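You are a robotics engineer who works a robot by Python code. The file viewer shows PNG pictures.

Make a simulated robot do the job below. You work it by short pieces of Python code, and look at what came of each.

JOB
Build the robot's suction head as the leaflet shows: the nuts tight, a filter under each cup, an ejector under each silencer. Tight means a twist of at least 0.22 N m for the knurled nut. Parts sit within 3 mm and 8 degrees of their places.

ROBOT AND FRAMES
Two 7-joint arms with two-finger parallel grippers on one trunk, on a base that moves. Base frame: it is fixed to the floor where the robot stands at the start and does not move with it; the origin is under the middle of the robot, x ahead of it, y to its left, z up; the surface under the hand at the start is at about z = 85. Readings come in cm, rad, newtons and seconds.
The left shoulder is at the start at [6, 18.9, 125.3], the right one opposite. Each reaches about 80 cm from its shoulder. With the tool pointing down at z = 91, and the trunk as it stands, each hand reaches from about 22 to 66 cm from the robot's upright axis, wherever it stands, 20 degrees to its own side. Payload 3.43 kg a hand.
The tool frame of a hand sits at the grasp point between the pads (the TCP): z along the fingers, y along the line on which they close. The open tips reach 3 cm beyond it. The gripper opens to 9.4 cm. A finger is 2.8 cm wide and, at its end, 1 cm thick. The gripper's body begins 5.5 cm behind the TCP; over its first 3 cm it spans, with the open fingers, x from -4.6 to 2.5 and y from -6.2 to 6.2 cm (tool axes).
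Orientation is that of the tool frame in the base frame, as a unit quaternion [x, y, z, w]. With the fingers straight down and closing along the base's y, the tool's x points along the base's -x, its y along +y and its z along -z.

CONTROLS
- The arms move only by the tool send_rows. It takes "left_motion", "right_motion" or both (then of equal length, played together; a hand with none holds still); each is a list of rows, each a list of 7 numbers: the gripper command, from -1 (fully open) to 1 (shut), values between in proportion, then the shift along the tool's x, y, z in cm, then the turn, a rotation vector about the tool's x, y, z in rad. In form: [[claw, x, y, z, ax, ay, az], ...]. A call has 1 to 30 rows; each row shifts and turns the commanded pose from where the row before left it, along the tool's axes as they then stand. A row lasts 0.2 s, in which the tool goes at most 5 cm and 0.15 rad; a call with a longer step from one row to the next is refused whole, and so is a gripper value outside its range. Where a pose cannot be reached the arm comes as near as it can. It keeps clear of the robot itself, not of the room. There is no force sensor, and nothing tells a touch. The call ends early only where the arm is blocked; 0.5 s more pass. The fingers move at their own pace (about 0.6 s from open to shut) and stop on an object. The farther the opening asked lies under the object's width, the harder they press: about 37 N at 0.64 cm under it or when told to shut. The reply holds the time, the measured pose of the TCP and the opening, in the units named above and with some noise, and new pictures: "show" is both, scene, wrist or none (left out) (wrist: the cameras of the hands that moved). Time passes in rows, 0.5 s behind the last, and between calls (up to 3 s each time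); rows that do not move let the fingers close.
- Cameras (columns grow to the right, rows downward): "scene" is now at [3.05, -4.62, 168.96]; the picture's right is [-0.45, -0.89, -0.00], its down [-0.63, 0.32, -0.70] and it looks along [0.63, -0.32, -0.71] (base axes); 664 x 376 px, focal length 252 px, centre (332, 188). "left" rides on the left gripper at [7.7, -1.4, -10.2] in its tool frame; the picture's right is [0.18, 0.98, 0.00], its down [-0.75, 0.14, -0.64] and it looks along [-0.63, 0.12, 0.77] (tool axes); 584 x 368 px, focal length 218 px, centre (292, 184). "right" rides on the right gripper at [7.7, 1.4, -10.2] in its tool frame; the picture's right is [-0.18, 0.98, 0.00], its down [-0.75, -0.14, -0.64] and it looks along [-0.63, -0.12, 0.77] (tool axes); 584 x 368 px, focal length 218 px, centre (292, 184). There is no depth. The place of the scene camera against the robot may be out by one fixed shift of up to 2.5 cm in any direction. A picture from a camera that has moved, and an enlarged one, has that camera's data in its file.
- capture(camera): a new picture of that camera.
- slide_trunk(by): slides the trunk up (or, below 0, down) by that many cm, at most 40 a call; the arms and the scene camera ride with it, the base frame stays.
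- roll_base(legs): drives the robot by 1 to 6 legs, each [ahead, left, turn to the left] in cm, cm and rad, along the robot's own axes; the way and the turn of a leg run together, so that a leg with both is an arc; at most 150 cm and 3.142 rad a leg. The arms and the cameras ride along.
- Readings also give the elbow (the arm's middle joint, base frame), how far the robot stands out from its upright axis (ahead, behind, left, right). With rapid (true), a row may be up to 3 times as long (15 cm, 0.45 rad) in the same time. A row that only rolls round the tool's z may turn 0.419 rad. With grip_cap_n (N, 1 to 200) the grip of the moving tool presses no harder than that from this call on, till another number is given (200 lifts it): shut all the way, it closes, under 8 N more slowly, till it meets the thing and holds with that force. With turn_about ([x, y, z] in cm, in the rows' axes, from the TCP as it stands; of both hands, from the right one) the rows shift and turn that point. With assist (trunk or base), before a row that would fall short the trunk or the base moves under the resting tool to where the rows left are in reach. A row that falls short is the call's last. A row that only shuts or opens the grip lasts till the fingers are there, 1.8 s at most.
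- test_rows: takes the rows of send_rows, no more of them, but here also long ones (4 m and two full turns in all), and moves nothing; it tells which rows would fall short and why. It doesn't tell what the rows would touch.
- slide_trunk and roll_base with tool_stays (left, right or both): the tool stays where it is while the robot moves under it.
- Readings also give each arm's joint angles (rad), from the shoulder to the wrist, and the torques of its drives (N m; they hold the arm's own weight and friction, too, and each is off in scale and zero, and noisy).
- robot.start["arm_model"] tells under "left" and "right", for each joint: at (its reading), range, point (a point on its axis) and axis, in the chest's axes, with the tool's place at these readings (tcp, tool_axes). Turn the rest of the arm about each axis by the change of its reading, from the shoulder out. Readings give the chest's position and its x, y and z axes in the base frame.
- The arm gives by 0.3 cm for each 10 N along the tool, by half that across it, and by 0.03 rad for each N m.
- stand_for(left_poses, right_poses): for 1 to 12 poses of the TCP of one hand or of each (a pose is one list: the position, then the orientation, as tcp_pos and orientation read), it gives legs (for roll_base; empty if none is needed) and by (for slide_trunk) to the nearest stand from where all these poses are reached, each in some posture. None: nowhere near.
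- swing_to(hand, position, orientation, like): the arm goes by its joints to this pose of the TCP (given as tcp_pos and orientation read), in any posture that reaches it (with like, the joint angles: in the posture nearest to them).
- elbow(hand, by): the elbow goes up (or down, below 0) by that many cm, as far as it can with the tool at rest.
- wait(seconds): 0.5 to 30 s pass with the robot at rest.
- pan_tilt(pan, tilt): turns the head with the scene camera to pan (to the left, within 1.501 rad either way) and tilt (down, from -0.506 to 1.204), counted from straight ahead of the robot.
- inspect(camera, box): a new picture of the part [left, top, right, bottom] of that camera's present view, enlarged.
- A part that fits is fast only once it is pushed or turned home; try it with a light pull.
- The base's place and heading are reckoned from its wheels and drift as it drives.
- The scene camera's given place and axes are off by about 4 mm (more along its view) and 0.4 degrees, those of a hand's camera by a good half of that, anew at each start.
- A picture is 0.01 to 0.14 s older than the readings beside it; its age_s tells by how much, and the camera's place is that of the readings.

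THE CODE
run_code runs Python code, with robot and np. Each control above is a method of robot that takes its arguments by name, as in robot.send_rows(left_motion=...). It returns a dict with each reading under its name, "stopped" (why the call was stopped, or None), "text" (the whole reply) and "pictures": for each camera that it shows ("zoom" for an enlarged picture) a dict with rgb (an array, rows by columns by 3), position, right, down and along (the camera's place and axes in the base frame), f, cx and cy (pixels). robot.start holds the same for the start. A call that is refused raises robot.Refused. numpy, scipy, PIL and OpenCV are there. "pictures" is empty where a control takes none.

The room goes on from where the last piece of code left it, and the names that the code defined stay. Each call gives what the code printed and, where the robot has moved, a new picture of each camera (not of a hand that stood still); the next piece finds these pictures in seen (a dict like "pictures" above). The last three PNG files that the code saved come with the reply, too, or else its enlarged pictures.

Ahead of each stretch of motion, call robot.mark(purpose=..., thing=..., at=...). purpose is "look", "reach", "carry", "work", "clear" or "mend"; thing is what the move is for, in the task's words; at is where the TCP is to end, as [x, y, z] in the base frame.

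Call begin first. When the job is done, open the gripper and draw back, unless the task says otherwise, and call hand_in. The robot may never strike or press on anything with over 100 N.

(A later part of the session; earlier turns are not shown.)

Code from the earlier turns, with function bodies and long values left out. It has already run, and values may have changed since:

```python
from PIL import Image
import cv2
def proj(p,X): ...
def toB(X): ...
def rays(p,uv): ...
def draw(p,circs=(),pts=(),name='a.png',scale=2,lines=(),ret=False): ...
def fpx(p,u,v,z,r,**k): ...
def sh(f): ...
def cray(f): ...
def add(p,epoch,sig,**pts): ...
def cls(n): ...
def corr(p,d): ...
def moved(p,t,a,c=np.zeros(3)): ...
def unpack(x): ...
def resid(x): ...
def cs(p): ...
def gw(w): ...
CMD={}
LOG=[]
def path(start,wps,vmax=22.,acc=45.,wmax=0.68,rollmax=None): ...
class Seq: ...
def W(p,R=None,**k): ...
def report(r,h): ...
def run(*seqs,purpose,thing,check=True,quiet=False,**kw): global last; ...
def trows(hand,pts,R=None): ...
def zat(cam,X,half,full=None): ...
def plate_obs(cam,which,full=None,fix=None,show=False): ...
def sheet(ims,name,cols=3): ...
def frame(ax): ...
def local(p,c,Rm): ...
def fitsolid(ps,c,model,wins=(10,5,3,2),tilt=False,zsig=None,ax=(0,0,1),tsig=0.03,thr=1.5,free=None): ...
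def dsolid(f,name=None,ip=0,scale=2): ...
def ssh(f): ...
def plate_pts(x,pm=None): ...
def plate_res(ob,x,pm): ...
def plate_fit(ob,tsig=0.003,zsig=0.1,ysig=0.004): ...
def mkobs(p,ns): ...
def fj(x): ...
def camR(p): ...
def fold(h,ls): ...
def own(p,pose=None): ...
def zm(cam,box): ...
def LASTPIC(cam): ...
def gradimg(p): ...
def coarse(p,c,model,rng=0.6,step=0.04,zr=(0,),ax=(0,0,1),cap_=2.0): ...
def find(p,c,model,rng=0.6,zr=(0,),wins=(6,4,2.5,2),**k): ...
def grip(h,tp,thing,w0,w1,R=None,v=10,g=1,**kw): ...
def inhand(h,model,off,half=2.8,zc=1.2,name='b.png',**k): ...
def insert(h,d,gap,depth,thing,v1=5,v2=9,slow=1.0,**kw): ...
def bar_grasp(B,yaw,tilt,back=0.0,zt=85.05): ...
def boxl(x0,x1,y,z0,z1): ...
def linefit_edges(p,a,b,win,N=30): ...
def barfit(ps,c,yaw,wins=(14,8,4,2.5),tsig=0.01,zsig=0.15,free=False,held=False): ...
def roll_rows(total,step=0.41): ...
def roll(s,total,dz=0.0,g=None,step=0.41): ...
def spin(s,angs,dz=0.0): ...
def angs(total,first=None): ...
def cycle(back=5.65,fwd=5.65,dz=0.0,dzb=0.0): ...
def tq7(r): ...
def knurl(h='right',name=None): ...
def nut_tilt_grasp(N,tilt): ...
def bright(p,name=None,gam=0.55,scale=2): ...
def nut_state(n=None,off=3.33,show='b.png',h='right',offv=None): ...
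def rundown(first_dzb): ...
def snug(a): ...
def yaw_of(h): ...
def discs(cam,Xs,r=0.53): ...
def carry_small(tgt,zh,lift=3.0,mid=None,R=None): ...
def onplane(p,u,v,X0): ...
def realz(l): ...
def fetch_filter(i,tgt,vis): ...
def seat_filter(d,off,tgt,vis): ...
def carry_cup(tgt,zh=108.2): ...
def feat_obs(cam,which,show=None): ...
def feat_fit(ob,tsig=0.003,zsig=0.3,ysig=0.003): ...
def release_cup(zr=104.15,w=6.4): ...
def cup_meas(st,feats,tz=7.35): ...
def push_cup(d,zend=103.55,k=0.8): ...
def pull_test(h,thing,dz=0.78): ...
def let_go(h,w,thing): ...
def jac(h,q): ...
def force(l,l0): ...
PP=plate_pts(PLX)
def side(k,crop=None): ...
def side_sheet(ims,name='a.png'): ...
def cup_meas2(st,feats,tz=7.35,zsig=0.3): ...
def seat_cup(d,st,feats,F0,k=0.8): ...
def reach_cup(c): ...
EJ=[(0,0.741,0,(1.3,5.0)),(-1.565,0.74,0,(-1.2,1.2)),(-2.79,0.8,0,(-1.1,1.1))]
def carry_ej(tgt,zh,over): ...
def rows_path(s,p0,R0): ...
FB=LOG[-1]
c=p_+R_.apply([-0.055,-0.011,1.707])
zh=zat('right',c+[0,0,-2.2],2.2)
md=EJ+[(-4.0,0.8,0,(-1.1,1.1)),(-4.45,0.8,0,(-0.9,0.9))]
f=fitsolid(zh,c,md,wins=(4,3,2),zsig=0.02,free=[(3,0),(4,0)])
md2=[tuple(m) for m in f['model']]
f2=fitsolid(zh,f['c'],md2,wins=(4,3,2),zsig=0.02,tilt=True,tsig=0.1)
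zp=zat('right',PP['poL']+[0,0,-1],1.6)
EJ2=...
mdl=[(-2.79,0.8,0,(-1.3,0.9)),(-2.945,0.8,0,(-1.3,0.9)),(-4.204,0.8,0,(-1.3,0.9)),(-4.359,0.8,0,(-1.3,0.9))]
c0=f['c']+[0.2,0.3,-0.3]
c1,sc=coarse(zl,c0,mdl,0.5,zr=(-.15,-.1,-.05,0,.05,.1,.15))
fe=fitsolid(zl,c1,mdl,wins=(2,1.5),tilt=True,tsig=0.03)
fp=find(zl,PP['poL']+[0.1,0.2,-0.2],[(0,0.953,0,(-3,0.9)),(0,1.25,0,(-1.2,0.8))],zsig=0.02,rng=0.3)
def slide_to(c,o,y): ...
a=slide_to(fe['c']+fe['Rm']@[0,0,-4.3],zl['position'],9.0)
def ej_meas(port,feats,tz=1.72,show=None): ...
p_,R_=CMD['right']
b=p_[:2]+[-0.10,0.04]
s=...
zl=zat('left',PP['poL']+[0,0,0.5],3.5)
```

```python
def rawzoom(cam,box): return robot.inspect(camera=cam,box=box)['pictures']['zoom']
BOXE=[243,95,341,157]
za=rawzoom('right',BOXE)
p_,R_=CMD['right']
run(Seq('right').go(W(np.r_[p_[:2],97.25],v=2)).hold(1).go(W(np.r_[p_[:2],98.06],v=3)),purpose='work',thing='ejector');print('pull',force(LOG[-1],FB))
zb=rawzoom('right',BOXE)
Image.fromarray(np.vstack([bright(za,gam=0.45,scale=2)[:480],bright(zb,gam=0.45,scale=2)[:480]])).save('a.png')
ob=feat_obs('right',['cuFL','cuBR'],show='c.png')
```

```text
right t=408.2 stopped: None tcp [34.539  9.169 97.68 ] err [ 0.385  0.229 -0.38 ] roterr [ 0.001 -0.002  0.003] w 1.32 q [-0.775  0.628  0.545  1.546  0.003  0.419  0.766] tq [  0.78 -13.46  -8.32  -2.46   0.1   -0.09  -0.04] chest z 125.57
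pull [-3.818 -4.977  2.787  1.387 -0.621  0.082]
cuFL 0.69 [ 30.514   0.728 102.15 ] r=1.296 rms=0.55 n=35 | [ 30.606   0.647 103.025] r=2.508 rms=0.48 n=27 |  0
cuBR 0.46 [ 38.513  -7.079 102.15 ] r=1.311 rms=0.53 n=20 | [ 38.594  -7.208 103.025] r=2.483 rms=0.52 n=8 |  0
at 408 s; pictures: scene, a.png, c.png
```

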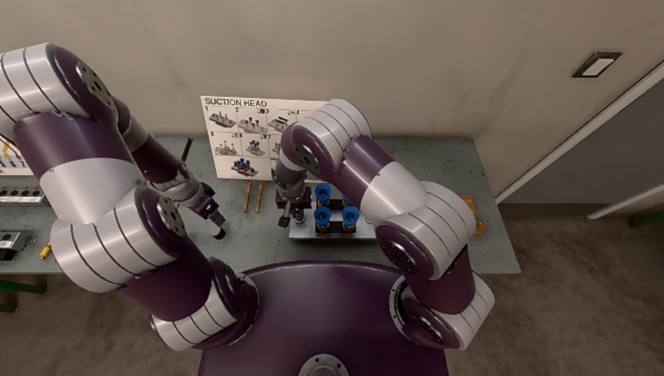

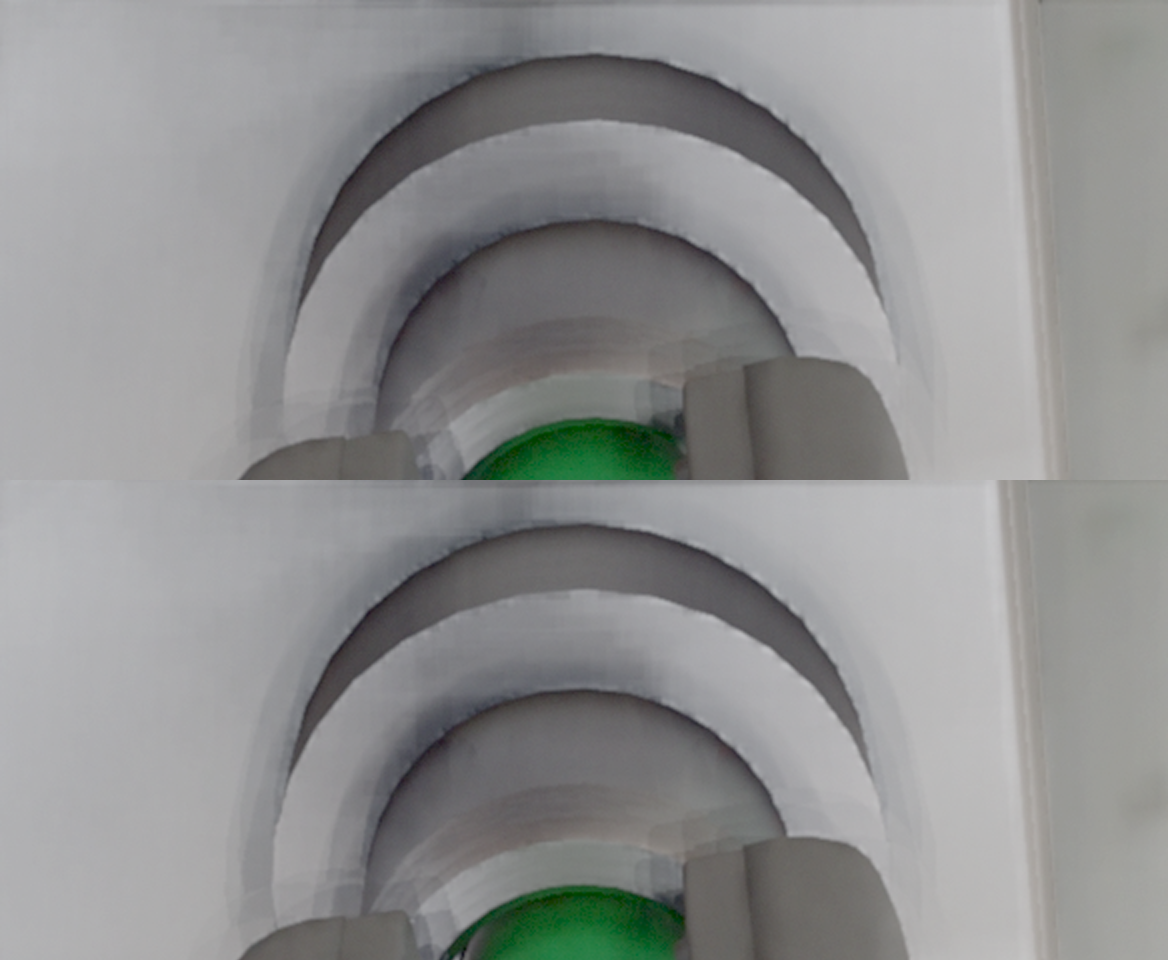

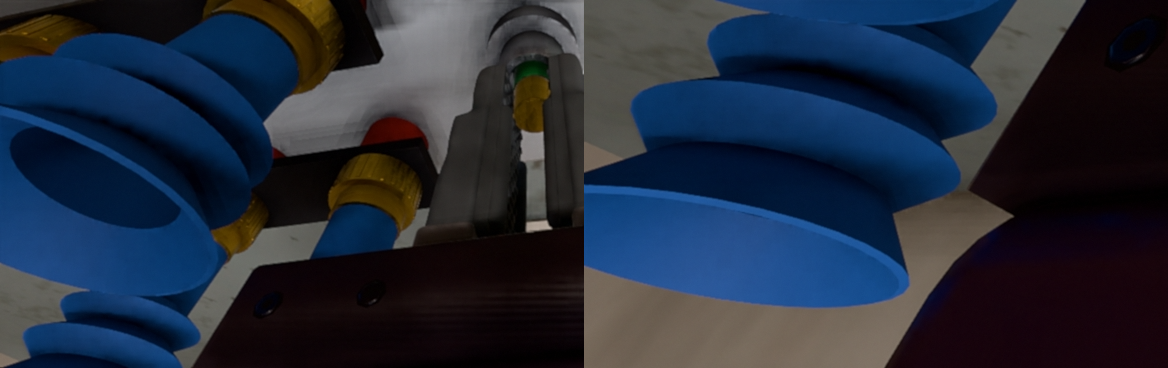

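```python
zl2=zat('left',PP['poL']+[0,0,0.5],3.5)
def track(a,b,box,m=30):
    A=cv2.cvtColor(bright(a,scale=2),cv2.COLOR_RGB2GRAY).astype(np.float32);B=cv2.cvtColor(bright(b,scale=2),cv2.COLOR_RGB2GRAY).astype(np.float32)
    g=lambda I:cv2.GaussianBlur(I,(0,0),1.5)-cv2.GaussianBlur(I,(0,0),6)
    A=g(A);B=g(B);l,t,r_,bo=box;T=A[t:bo,l:r_];l0=max(l-m,0);t0=max(t-m,0);res=cv2.matchTemplate(B[t0:bo+m,l0:r_+m],T,cv2.TM_CCOEFF_NORMED)
    _,mx,_,(x,y)=cv2.minMaxLoc(res);sub=lambda v:(v[0]-v[2])/(2*(v[0]-2*v[1]+v[2]))
    return np.array([x+l0-l+sub(res[y,x-1:x+2]),y+t0-t+sub(res[y-1:y+2,x])]),mx
a1,m1=track(zl,zl2,(560,50,900,200),45);a2,m2=track(zl,zl2,(250,300,560,600),45);print(a1,m1,a2,m2,a2-a1)
X=np.array([34.4,9,95.]);J=np.array([(np.array(proj(zl,X+0.1*e))-np.array(proj(zl,X)))*20 for e in np.eye(3)]);print(J)
bright(zl2,'a.png')
```

```text
[-18.119  -3.227] 0.7943558096885681 [-17.851   4.97 ] 0.8691235780715942 [0.268 8.197]
[[ 82.933  63.077]
 [ 73.37  -24.659]
 [-60.904  72.983]]
at 408 s; pictures: a.png
```

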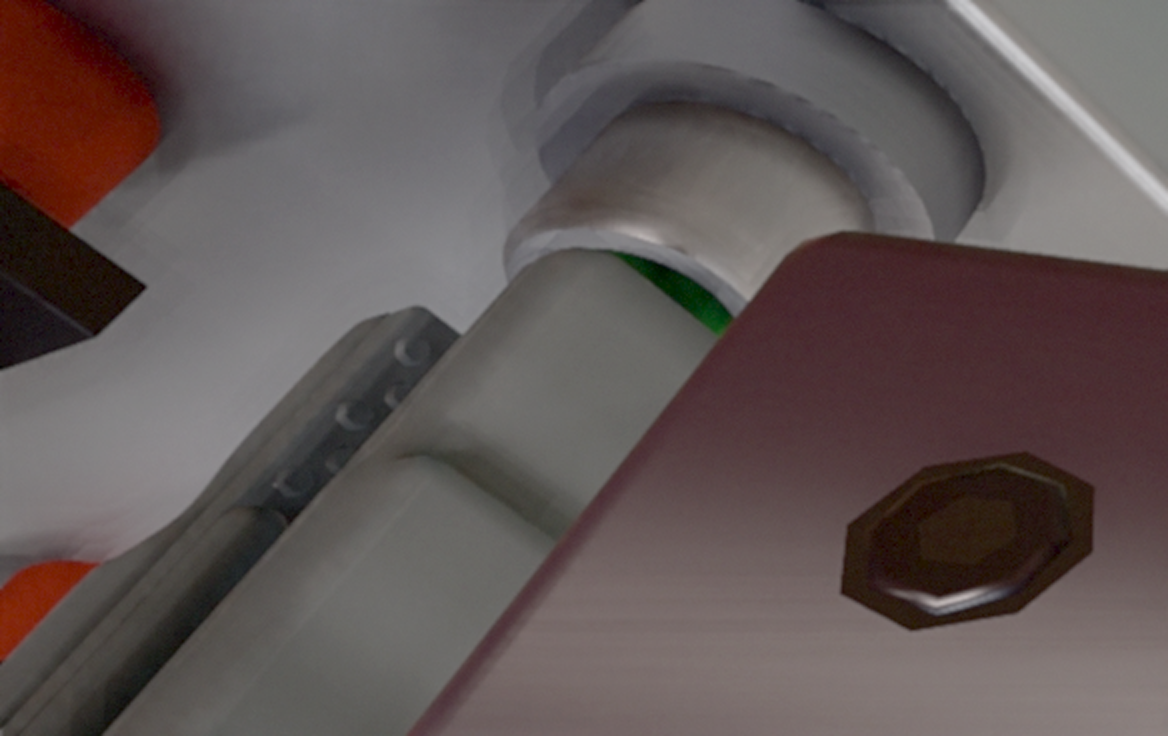

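```python
p_,R_=CMD['right']
run(Seq('right').go(W(p_+[0,0,0.13],v=1)),purpose='work',thing='ejector');print('pull',force(LOG[-1],FB))
zl3=zat('left',PP['poL']+[0,0,0.5],3.5);zc=rawzoom('right',BOXE)
a1,m1=track(zl2,zl3,(560,50,880,200),45);a2,m2=track(zl2,zl3,(250,300,540,600),45);print(a1,m1,a2,m2,a2-a1)
print(track(zb,zc,(350,50,850,260),40))
bright(zl3,'a.png')
```

```text
right t=408.8 stopped: None tcp [34.32   9.087 97.9  ] err [ 0.166  0.147 -0.29 ] roterr [ 0.001 -0.002  0.003] w 1.32 q [-0.775  0.623  0.545  1.55   0.003  0.421  0.766] tq [  0.24 -13.32  -9.06  -2.86  -0.02   0.06   0.07] chest z 125.6
pull [-3.064 -1.931  2.988  0.266 -0.731 -0.031]
[6.878 0.341] 0.8731704354286194 [-14.076  13.058] 0.9389941096305847 [-20.954  12.717]
(array([ 8.566, -4.636], dtype=float32), 0.8671913743019104)
at 409 s; pictures: scene, a.png
```

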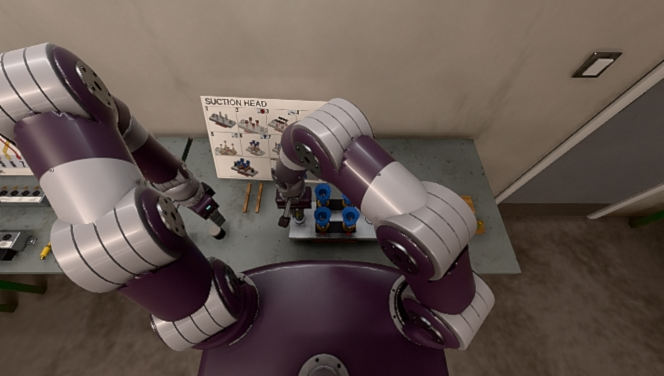

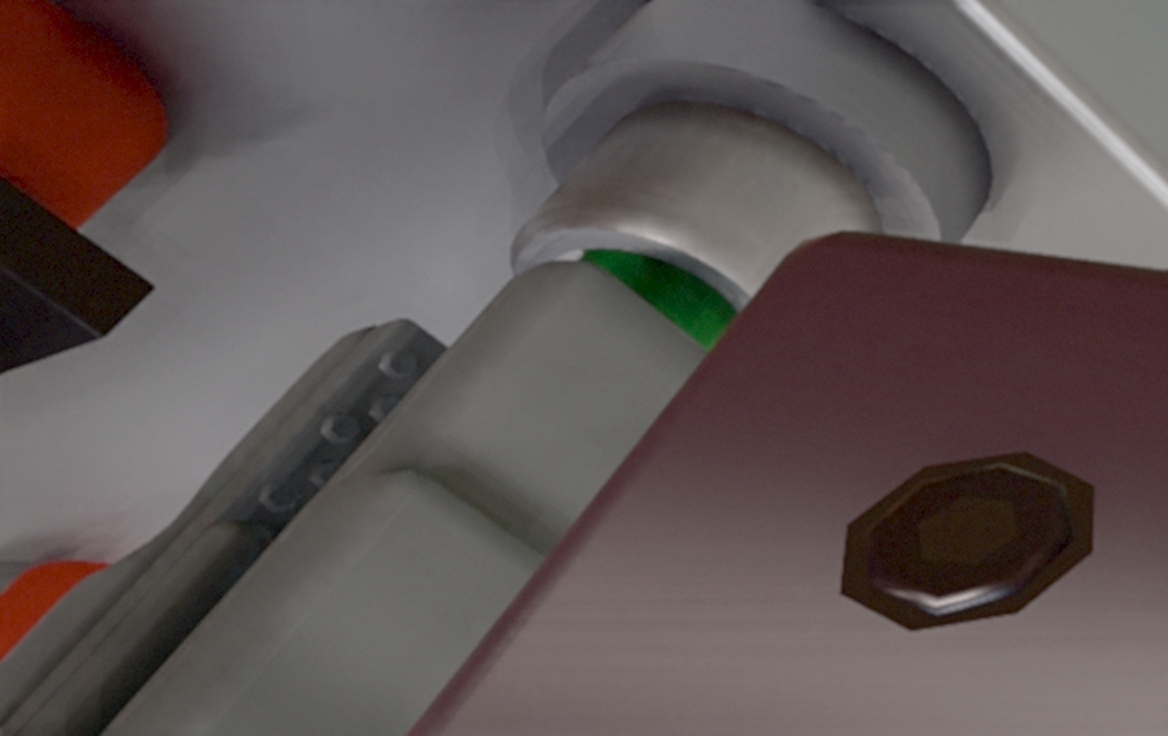

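```python
p_,R_=CMD['right']
run(Seq('right').go(W(np.r_[p_[:2],97.25],v=3)).hold(1).go(W(np.r_[p_[:2],98.05],v=3)),purpose='mend',thing='ejector');print('pull',force(LOG[-1],FB))
zl4=zat('left',PP['poL']+[0,0,0.5],3.5);zd=rawzoom('right',BOXE)
def hand_shift(zlA,zlB,zrA,zrB):
    a1,m1=track(zlA,zlB,(560,50,880,200),45);a2,m2=track(zlA,zlB,(250,300,540,600),45);a3,m3=track(zrA,zrB,(350,50,850,260),40)
    A=np.array([[83,73.4,-61],[63,-24.7,73],[-25,-150,0],[-135,20,-50]]);y=np.r_[a2-a1,a3];sol=np.linalg.lstsq(A,y,rcond=None)[0];print(np.round(y,1),'->',sol,'res',np.round(A@sol-y,1))
hand_shift(zl,zl2,za,zb);hand_shift(zl2,zl3,zb,zc);hand_shift(zl2,zl4,zb,zd)
```

```text
right t=410.2 stopped: None tcp [34.464  9.118 97.63 ] err [ 0.311  0.178 -0.42 ] roterr [ 0.001 -0.002  0.003] w 1.32 q [-0.775  0.628  0.546  1.546  0.003  0.417  0.768] tq [  0.49 -13.36  -8.85  -2.84   0.07  -0.05   0.  ] chest z 125.57
pull [-2.861 -2.871  2.653  0.808 -0.506  0.041]
[  0.3   8.2 -11.5 -10. ] -> [0.036 0.069 0.118] res [0.5 0.9 0.2 0.7]
[-21.   12.7   8.6  -4.6] -> [-0.053 -0.049  0.209] res [0.2 0.4 0.1 0.3]
[-5.6 -0.8  4.1  3.9] -> [-0.037 -0.021  0.014] res [0. 0. 0. 0.]
at 410 s; pictures: scene, 981_zoom.png, 982_zoom.png
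```

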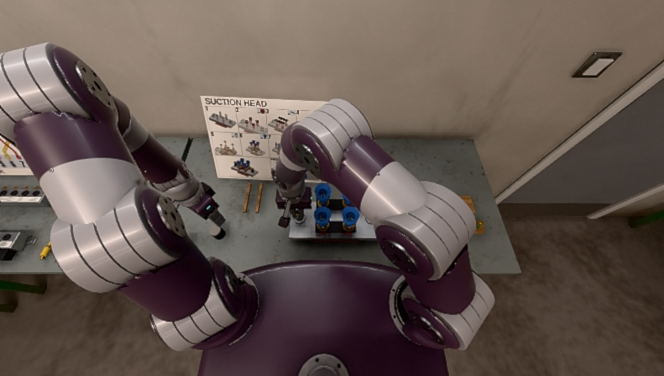

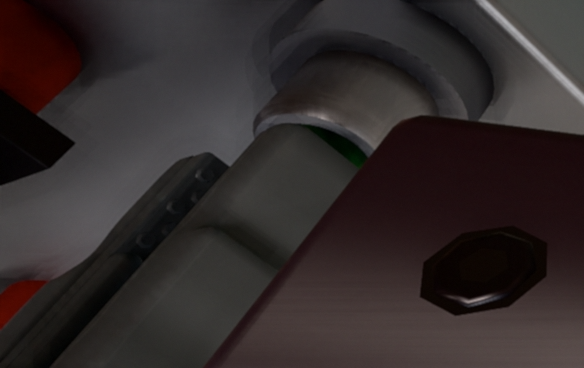

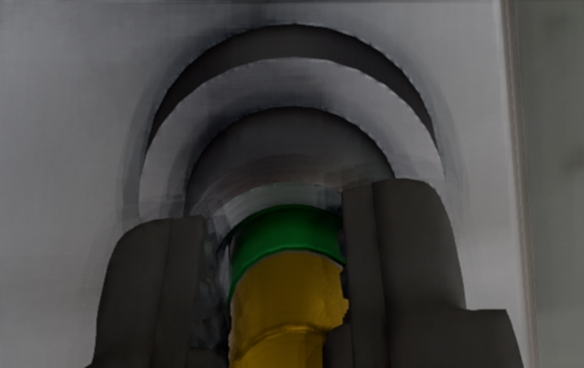

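```python
BOXF=[243,112,341,174]
ze=rawzoom('right',BOXF)
let_go('right',3.2,'ejector')
zf=rawzoom('right',BOXF);zl5=zat('left',PP['poL']+[0,0,0.5],3.5)
Image.fromarray(np.hstack([bright(ze,gam=0.45,scale=2)[:,250:920],bright(zf,gam=0.45,scale=2)[:,250:920]])).save('a.png')
print('port',track(ze,zf,(400,0,800,130),30),'green edge',track(ze,zf,(500,270,670,330),25),'top',track(ze,zf,(500,420,620,680),25))
bright(zl5,'b.png')
```

```text
right t=410.7 stopped: None tcp [34.464  9.118 97.66 ] err [ 0.311  0.178 -0.39 ] roterr [ 0.001 -0.002  0.003] w 3.23 q [-0.775  0.628  0.545  1.545  0.003  0.421  0.768] tq [  0.31 -12.59  -8.59  -3.04   0.03  -0.02   0.03] chest z 125.6
Traceback (most recent call last):
  File "code154", line 6, in <module>
    print('port',track(ze,zf,(400,0,800,130),30),'green edge',track(ze,zf,(500,270,670,330),25),'top',track(ze,zf,(500,420,620,680),25))
                 ~~~~~^^^^^^^^^^^^^^^^^^^^^^^^^^
  File "code151", line 7, in track
    return np.array([x+l0-l+sub(res[y,x-1:x+2]),y+t0-t+sub(res[y-1:y+2,x])]),mx
                                                       ~~~^^^^^^^^^^^^^^^^
  File "code151", line 6, in <lambda>
    _,mx,_,(x,y)=cv2.minMaxLoc(res);sub=lambda v:(v[0]-v[2])/(2*(v[0]-2*v[1]+v[2]))
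                                                  ~^^^
IndexError: index 0 is out of bounds for axis 0 with size 0
at 411 s; pictures: scene, right, a.png
```

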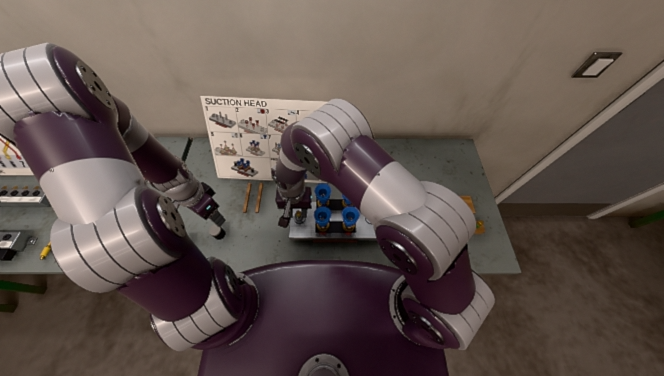

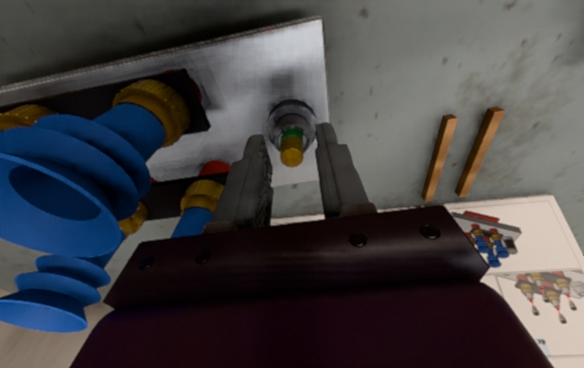

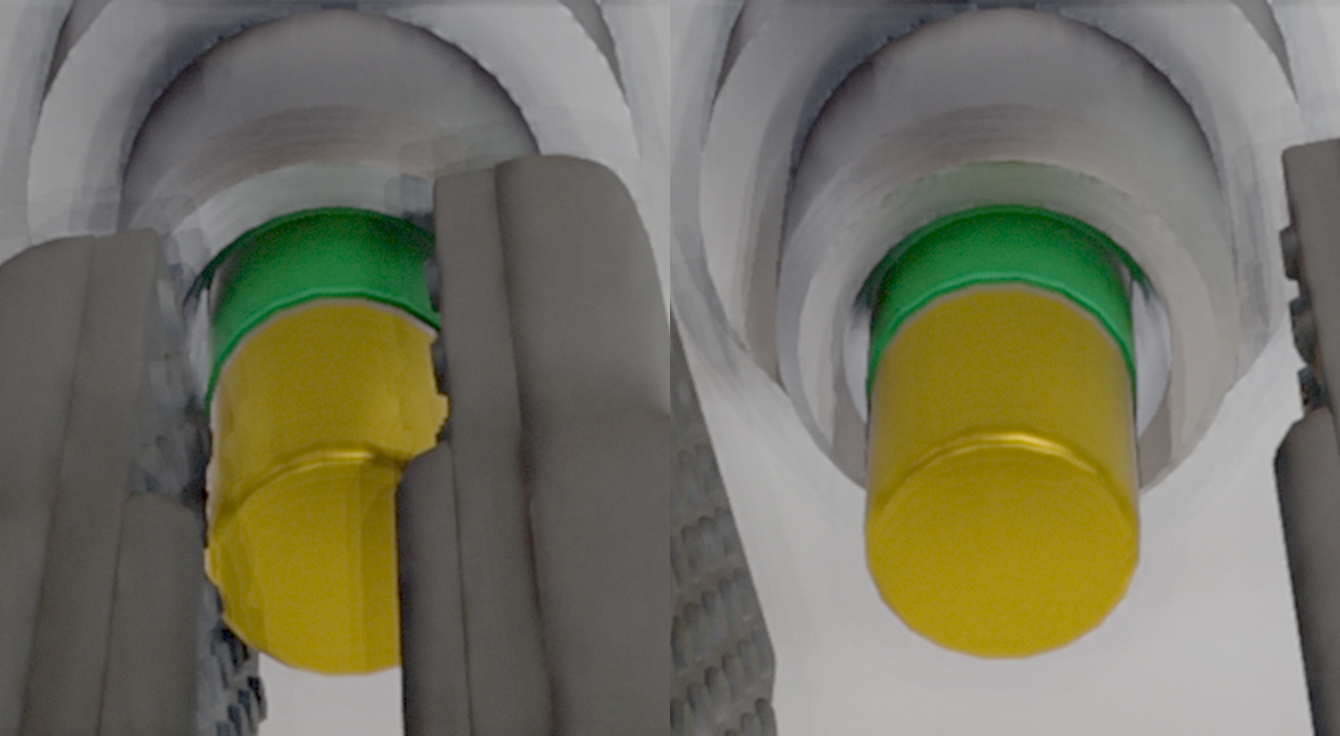

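```python
p_,R_=CMD['right'];tp=np.array([33.04,-51.33,92.62])
s=Seq('right').go(W(np.r_[p_[:2],109],b=3,v=16),W([33.8,-13,108.3],b=3),W(tp+[0,0,8],b=4),W(tp,v=10)).hold(1).hold(1,g=1)
print(rows_path(s,p_,R_).round(1))
r=run(s,purpose='reach',thing='ejector');assert 1.2<r['right_grip_width']<1.6
f=inhand('right',EJ,[0,0,1.7],half=2.2,zc=-1.6,zsig=0.02)
zl=zat('left',PP['poL']+[0,0,0.5],3.5);bright(zl,'a.png')
```

```text
[[ 34.2   8.9  98.9   0.3]
 [ 34.2   8.9 101.4   0.3]
 [ 34.2   8.9 104.6   0.3]
 [ 34.1   8.6 107.6   0.3]
 [ 34.1   5.4 108.9   0.3]
 [ 34.    1.1 108.8   0.3]
 [ 34.   -3.2 108.6   0.3]
 [ 33.9  -7.5 108.5   0.3]
 [ 33.8 -11.8 108.3   0.3]
 [ 33.7 -16.  107.7   0.3]
 [ 33.7 -20.2 106.9   0.3]
 [ 33.6 -24.4 106.    0.3]
 [ 33.5 -28.6 105.2   0.3]
 [ 33.4 -32.8 104.3   0.3]
 [ 33.3 -37.  103.5   0.3]
 [ 33.2 -41.2 102.6   0.3]
 [ 33.2 -45.5 101.8   0.3]
 [ 33.1 -49.1 100.8   0.3]
 [ 33.1 -50.7  99.2   0.3]
 [ 33.  -51.3  97.4   0.3]
 [ 33.  -51.3  95.4   0.3]
 [ 33.  -51.3  93.5   0.3]
 [ 33.  -51.3  92.6   0.3]
 [ 33.  -51.3  92.6   0.3]
 [ 33.  -51.3  92.6   1. ]]
right t=416.8 stopped: None tcp [ 33.28  -51.238  92.17 ] err [ 0.24   0.092 -0.45 ] roterr [0.004 0.001 0.003] w 1.36 q [ 0.871  0.841  0.534  1.34   0.003  0.429 -0.878] tq [ -0.56 -14.29  -8.8   -2.77  -0.02   0.02   0.09] chest z 125.63
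held [ 33.046 -51.311  90.901] axis [-0. -0.  1.] 19/27:0.60 25/25:0.47 15/22:0.65 sc0.82 tool [-0.006  0.019  1.719]
at 417 s; pictures: scene, right, b.png, a.png
```

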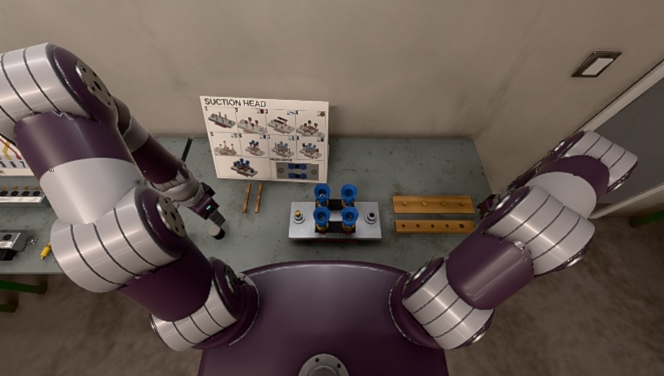

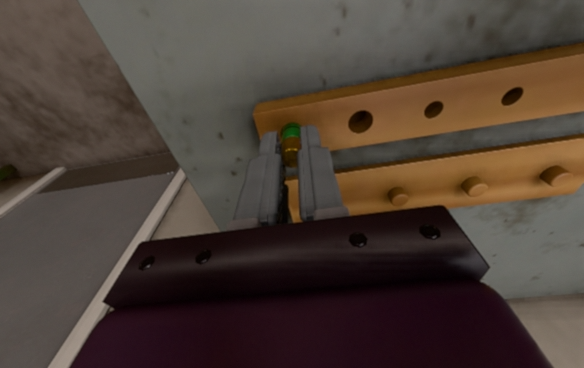

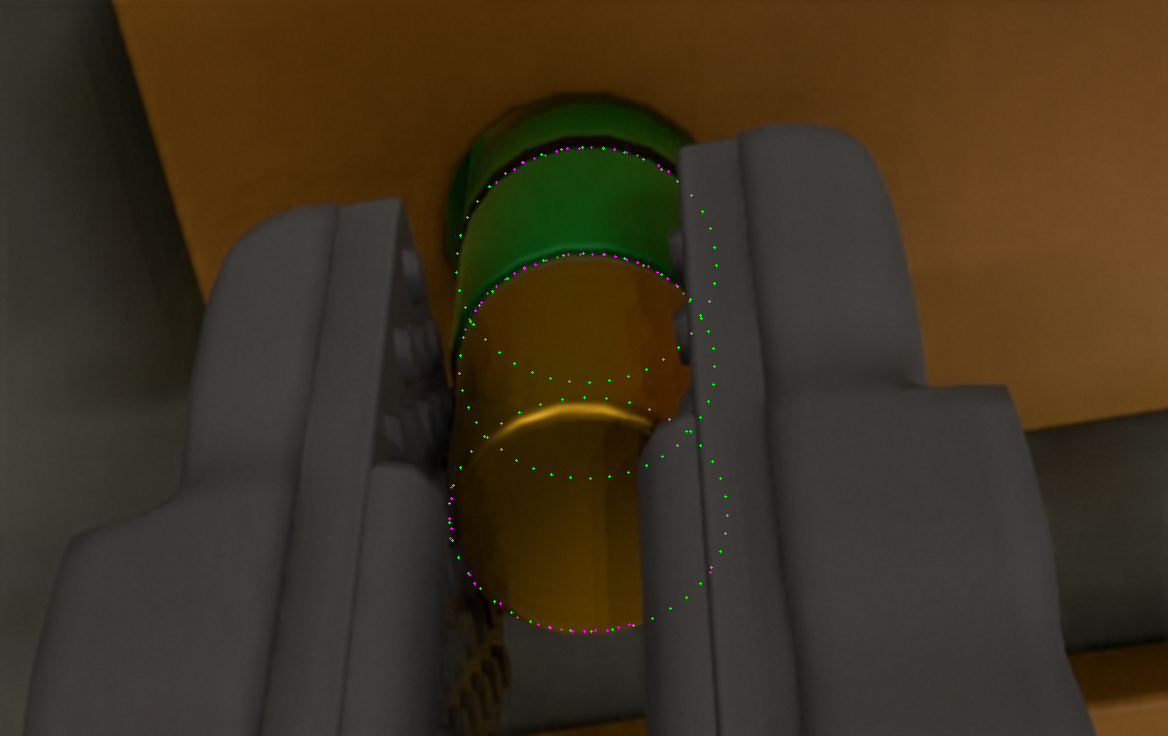

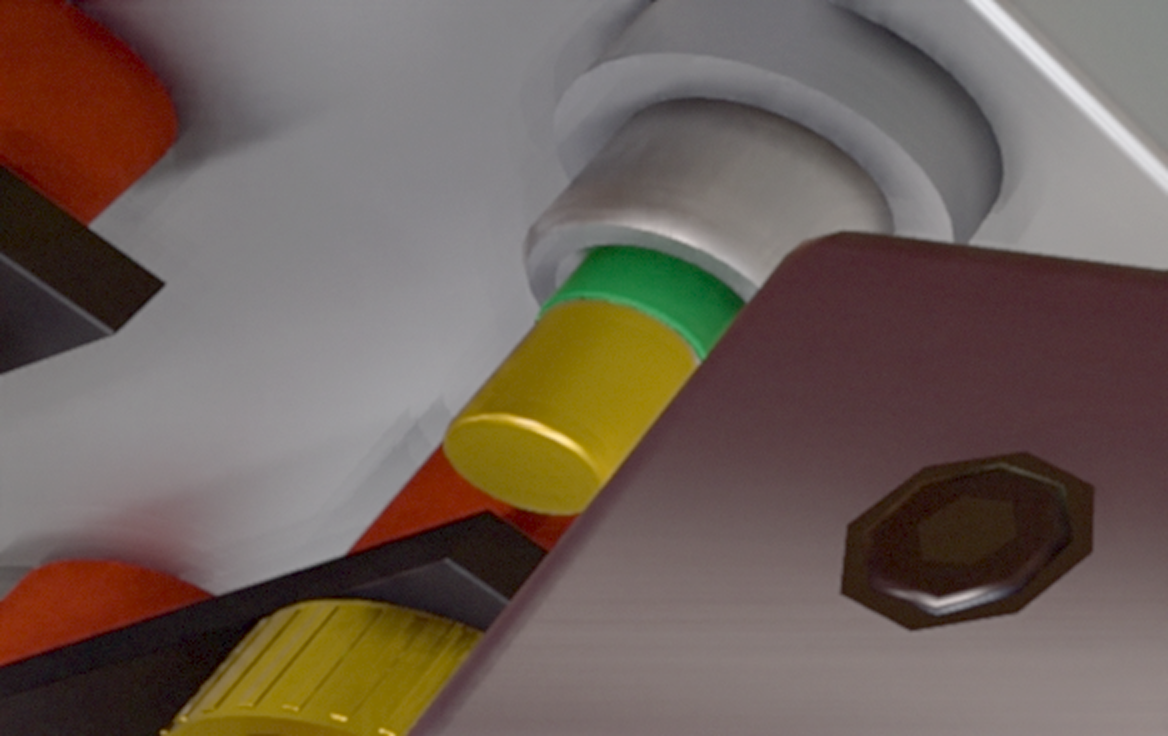

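```python
p_,R_=CMD['right'];tg=np.r_[PP['poR'][:2]+[-0.15,-0.15],102.6]
s=Seq('right').go(W(p_+[0,0,7],b=3,v=12),W(tg+[0,-7,2.4],b=5),W(tg+[0,0,2.2],b=1.5),W(tg,v=8))
print(rows_path(s,p_,R_).round(1))
r=run(s,purpose='carry',thing='ejector');FB=LOG[-1]
ob=feat_obs('right',['poR','cuBR','cuFR','cuBL'],show='c.png');pts,x=feat_fit(ob)
p_,R_=CMD['right'];c=p_+R_.apply([-0.01,0.0,1.72]);zh=zat('right',c+[0,0,-2.2],2.2)
f=find(zh,c,EJ2,rng=0.15,wins=(3,2),zsig=0.02,tilt=True,tsig=0.1);print(ssh(f));dsolid(f,'b.png')
bot=f['c']+f['Rm']@[0,0,-5.05];print('port - bottom',pts['poR']-bot,pts['poR'])
```

```text
[[ 33.  -51.3  93.4   1. ]
 [ 33.  -51.3  95.5   1. ]
 [ 33.  -51.2  97.7   1. ]
 [ 33.1 -49.8  99.6   1. ]
 [ 33.2 -46.3 100.5   1. ]
 [ 33.4 -42.3 101.3   1. ]
 [ 33.5 -38.2 102.    1. ]
 [ 33.7 -34.2 102.7   1. ]
 [ 33.8 -30.1 103.5   1. ]
 [ 34.  -26.1 104.2   1. ]
 [ 34.1 -22.  104.8   1. ]
 [ 34.2 -18.1 104.9   1. ]
 [ 34.2 -15.4 104.7   1. ]
 [ 34.2 -14.7 103.4   1. ]
 [ 34.2 -14.7 102.6   1. ]]
right t=420.9 stopped: None tcp [ 34.307 -14.647 102.25 ] err [ 0.151  0.083 -0.35 ] roterr [ 0.003 -0.003  0.001] w 1.36 q [-0.143  0.227  0.693  1.965  0.005  0.251  0.134] tq [ 0.44 -8.58 -7.16 -2.67 -0.06 -0.03  0.04] chest z 125.71
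poR 0.80 [ 34.222 -14.651  94.05 ] r=0.980 rms=0.14 n=51 | [ 34.221 -14.647  94.05 ] r=1.262 rms=0.20 n=46 |  2
cuBR 0.72 [ 38.181  -6.746 102.15 ] r=1.357 rms=0.30 n=39 | [ 38.21   -6.722 103.025] r=2.530 rms=0.41 n=42 |  2
cuFR 0.98 [ 30.468  -6.698 102.15 ] r=1.354 rms=0.13 n=72 | [ 30.499  -6.664 103.025] r=2.561 rms=0.28 n=60 |  2
cuBL 0.60 [ 38.23    1.356 102.15 ] r=1.333 rms=0.34 n=36 | [ 38.244   1.4   103.025] r=2.522 rms=0.18 n=36 |  2
plate [34.217 -2.831 98.634] [-5.171 -1.04   4.931] mrad rms 0.60
[ 34.166 -14.733 100.882] axis [-0.002 -0.012  1.   ] 23/27:0.50 24/25:0.41 22/22:0.36 26/26:0.25 21/21:0.31 sc0.87
port - bottom [-0.043  0.037 -1.587] [ 34.135 -14.635  94.246]
at 421 s; pictures: scene, right, c.png, b.png
```

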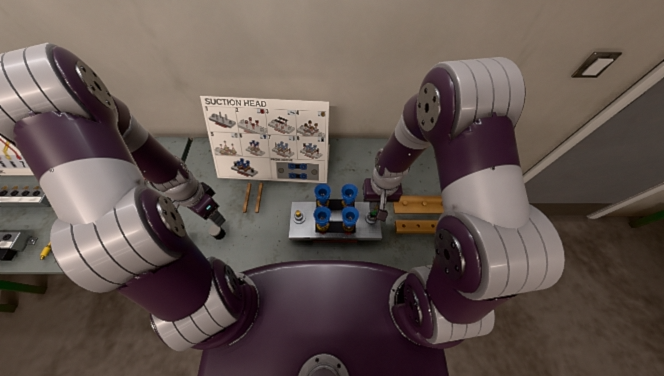

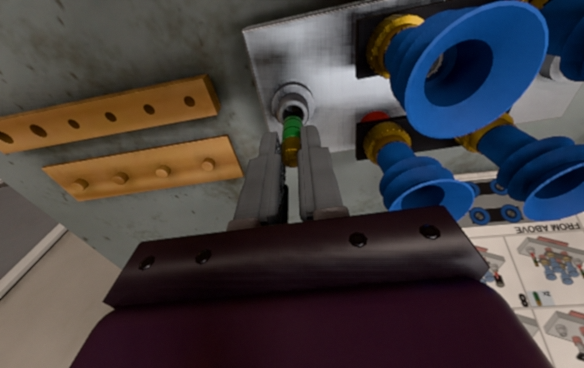

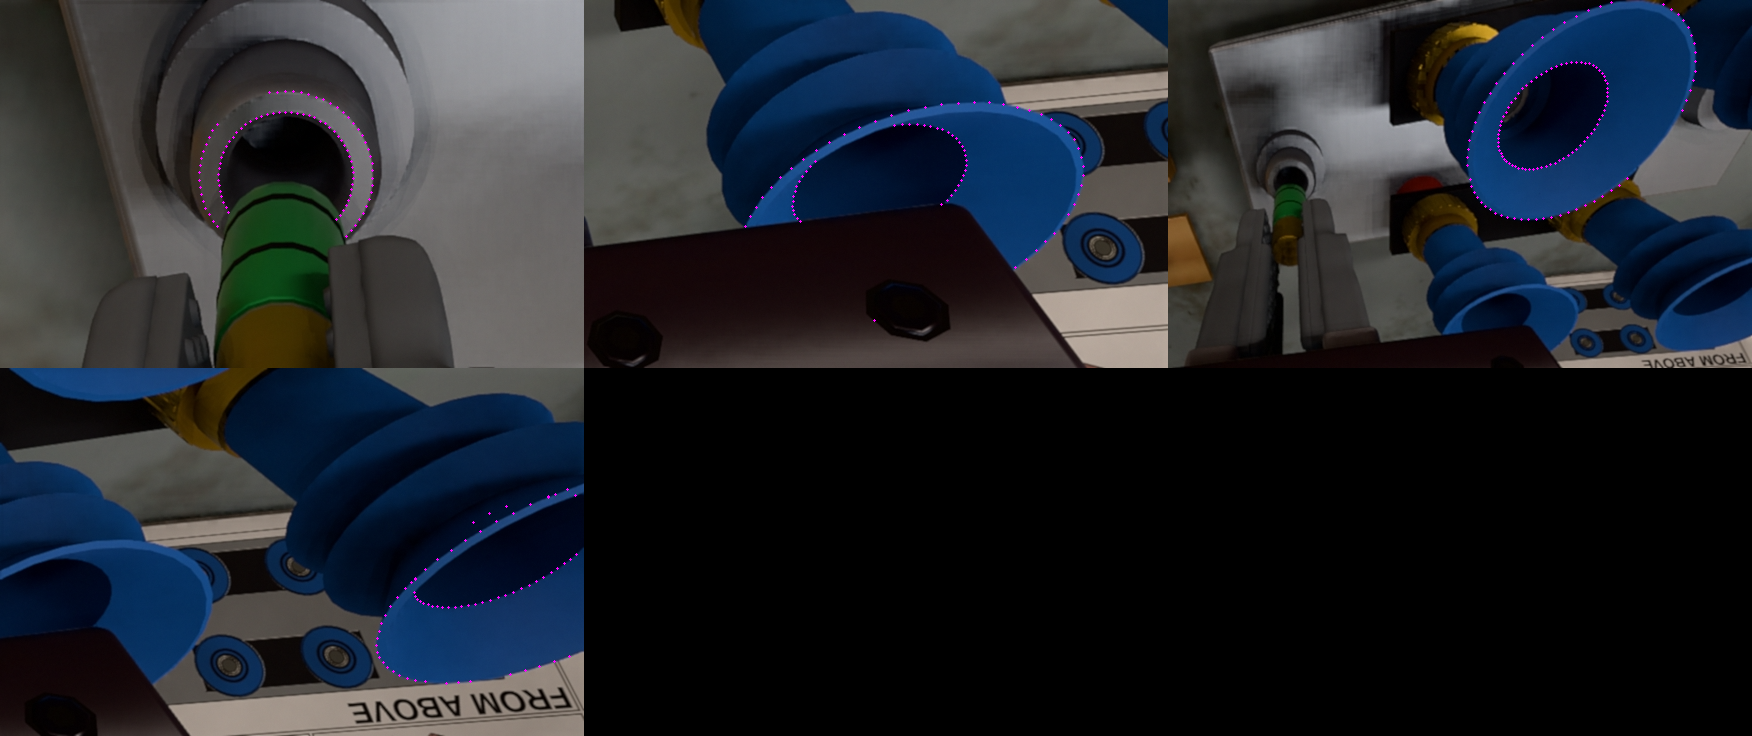

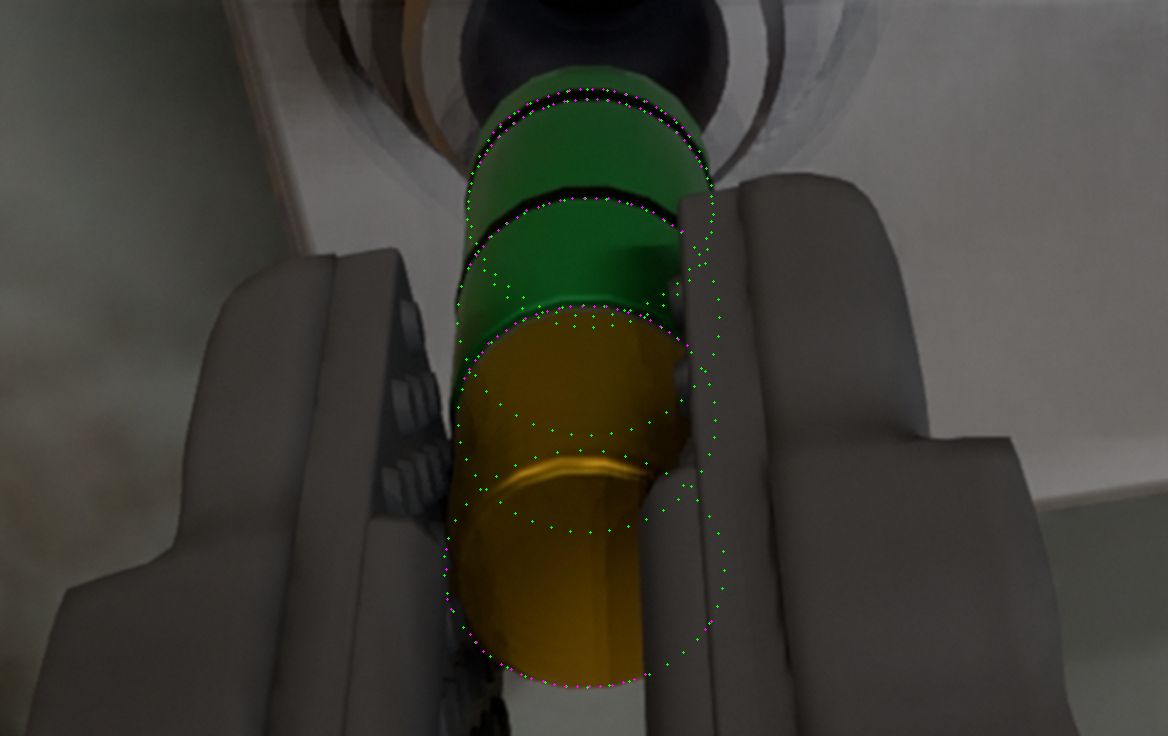

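```python
z0=rawzoom('right',BOXF)
p_,R_=CMD['right'];b=p_[:2]+[-0.04,0.05]
s=Seq('right').go(W(np.r_[b,p_[2]-0.7],b=0.2,v=5),W(np.r_[b,100.2],v=4,b=0.1),W(np.r_[b,98.4],v=6,b=0.1),W(np.r_[b,96.9],v=4))
run(s,purpose='carry',thing='ejector');print('press',force(LOG[-1],FB))
z1=rawzoom('right',BOXF);za=rawzoom('right',BOXE)
print('slip px',track(z0,z1,(500,270,670,330),40),track(z0,z1,(500,420,620,680),40))
Image.fromarray(np.hstack([bright(z0,gam=0.45,scale=2)[:,250:920],bright(z1,gam=0.45,scale=2)[:,250:920]])).save('a.png')
```

```text
right t=422.8 stopped: None tcp [ 34.496 -14.59   97.45 ] err [0.379 0.09  0.55 ] roterr [ 0.001 -0.008  0.003] w 1.37 q [-0.145  0.368  0.761  1.876 -0.003  0.129  0.145] tq [ 0.21 -2.16 -0.55 -0.29  0.12 -0.08 -0.02] chest z 125.73
press [ -3.472   0.02  -23.563   1.84   -0.546   0.075]
slip px (array([-1.807,  9.796], dtype=float32), 0.9266213774681091) (array([ 1.979, 16.921], dtype=float32), 0.8359586000442505)
at 423 s; pictures: scene, right, a.png
```

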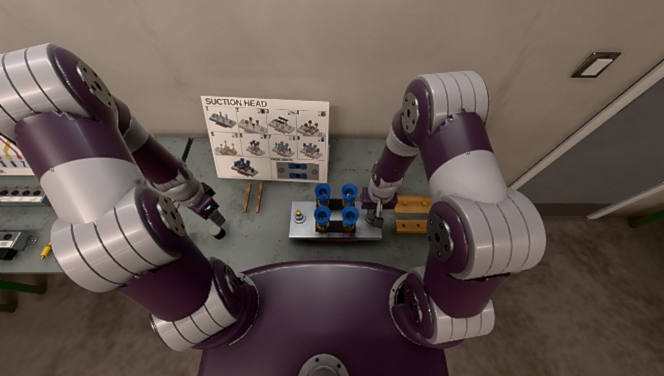

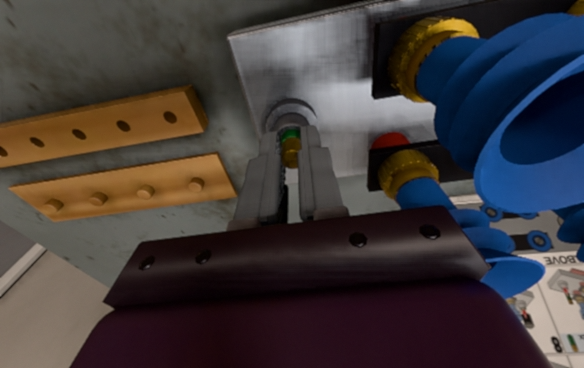

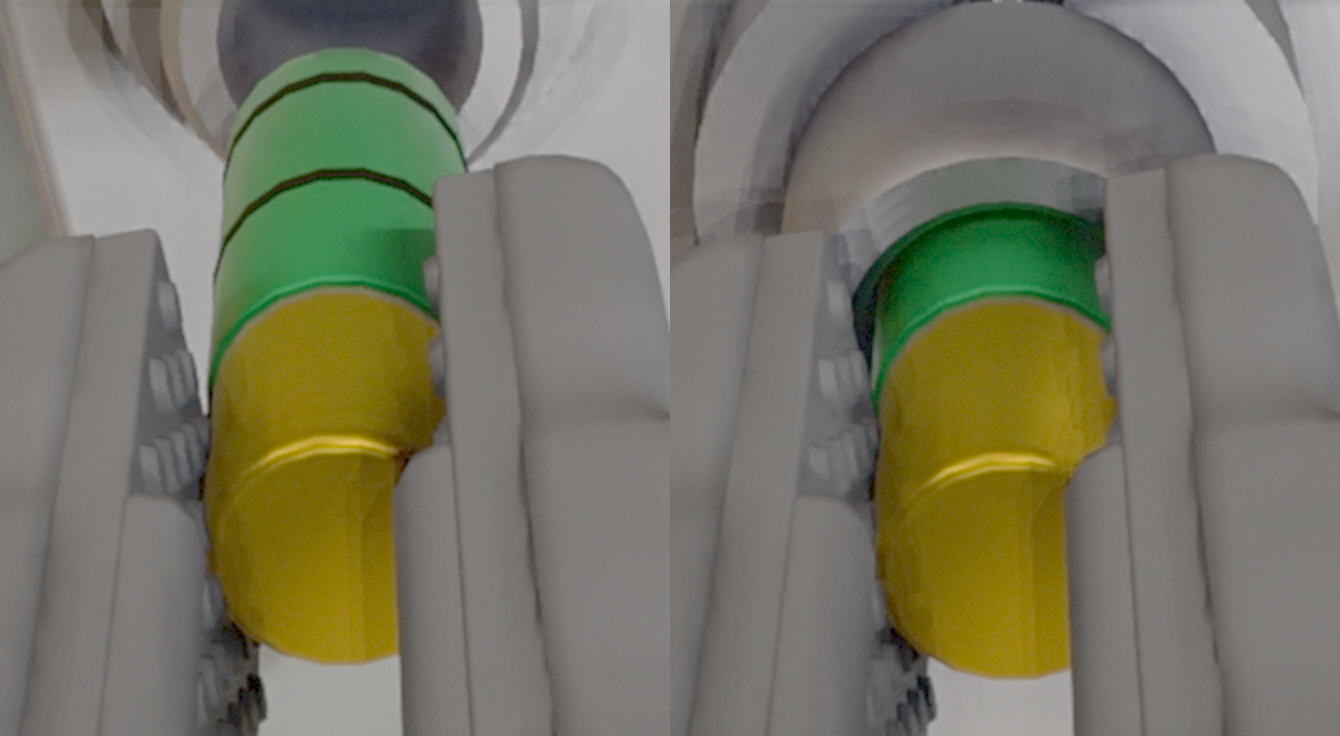

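```python
p_,R_=CMD['right']
run(Seq('right').go(W(np.r_[p_[:2],97.98],v=4)),purpose='work',thing='ejector');print('pull',force(LOG[-1],FB))
z2=rawzoom('right',BOXF)
let_go('right',3.2,'ejector');print(force(LOG[-1],FB))
z3=rawzoom('right',BOXF)
Image.fromarray(np.hstack([bright(z,gam=0.45,scale=2)[:,360:800] for z in (z1,z2,z3)])).save('a.png')
for A_,B_ in((z1,z2),(z2,z3)):
    print('port',track(A_,B_,(480,135,660,215),30)[0],'green edge',track(A_,B_,(500,270,670,330),25)[0],'top',track(A_,B_,(500,430,620,690),25)[0])
```

```text
right t=423.6 stopped: None tcp [ 34.419 -14.577  97.71 ] err [ 0.302  0.103 -0.27 ] roterr [ 0.001 -0.004  0.003] w 1.36 q [-0.145  0.356  0.759  1.887  0.009  0.134  0.134] tq [ 0.08 -9.84 -6.48 -1.    0.13  0.1  -0.02] chest z 125.65
pull [-7.904 -0.122  6.041  1.861 -1.237  0.07 ]
right t=424.1 stopped: None tcp [ 34.328 -14.563  97.55 ] err [ 0.211  0.117 -0.43 ] roterr [-0.    -0.004  0.003] w 3.24 q [-0.145  0.356  0.759  1.887  0.005  0.136  0.136] tq [-0.14 -9.18 -7.24 -2.06 -0.01  0.03  0.  ] chest z 125.68
[-3.185  1.444  3.267  0.349 -0.497  0.041]
port [ 9.577 -4.611] green edge [0.176 0.453] top [0.607 0.585]
Traceback (most recent call last):
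  File "code158", line 8, in <module>
    print('port',track(A_,B_,(480,135,660,215),30)[0],'green edge',track(A_,B_,(500,270,670,330),25)[0],'top',track(A_,B_,(500,430,620,690),25)[0])
                                                                                                              ~~~~~^^^^^^^^^^^^^^^^^^^^^^^^^^^^
  File "code151", line 7, in track
    return np.array([x+l0-l+sub(res[y,x-1:x+2]),y+t0-t+sub(res[y-1:y+2,x])]),mx
                                                       ~~~^^^^^^^^^^^^^^^^
  File "code151", line 6, in <lambda>
    _,mx,_,(x,y)=cv2.minMaxLoc(res);sub=lambda v:(v[0]-v[2])/(2*(v[0]-2*v[1]+v[2]))
                                                  ~^^^
IndexError: index 0 is out of bounds for axis 0 with size 0
at 424 s; pictures: scene, right, a.png
```

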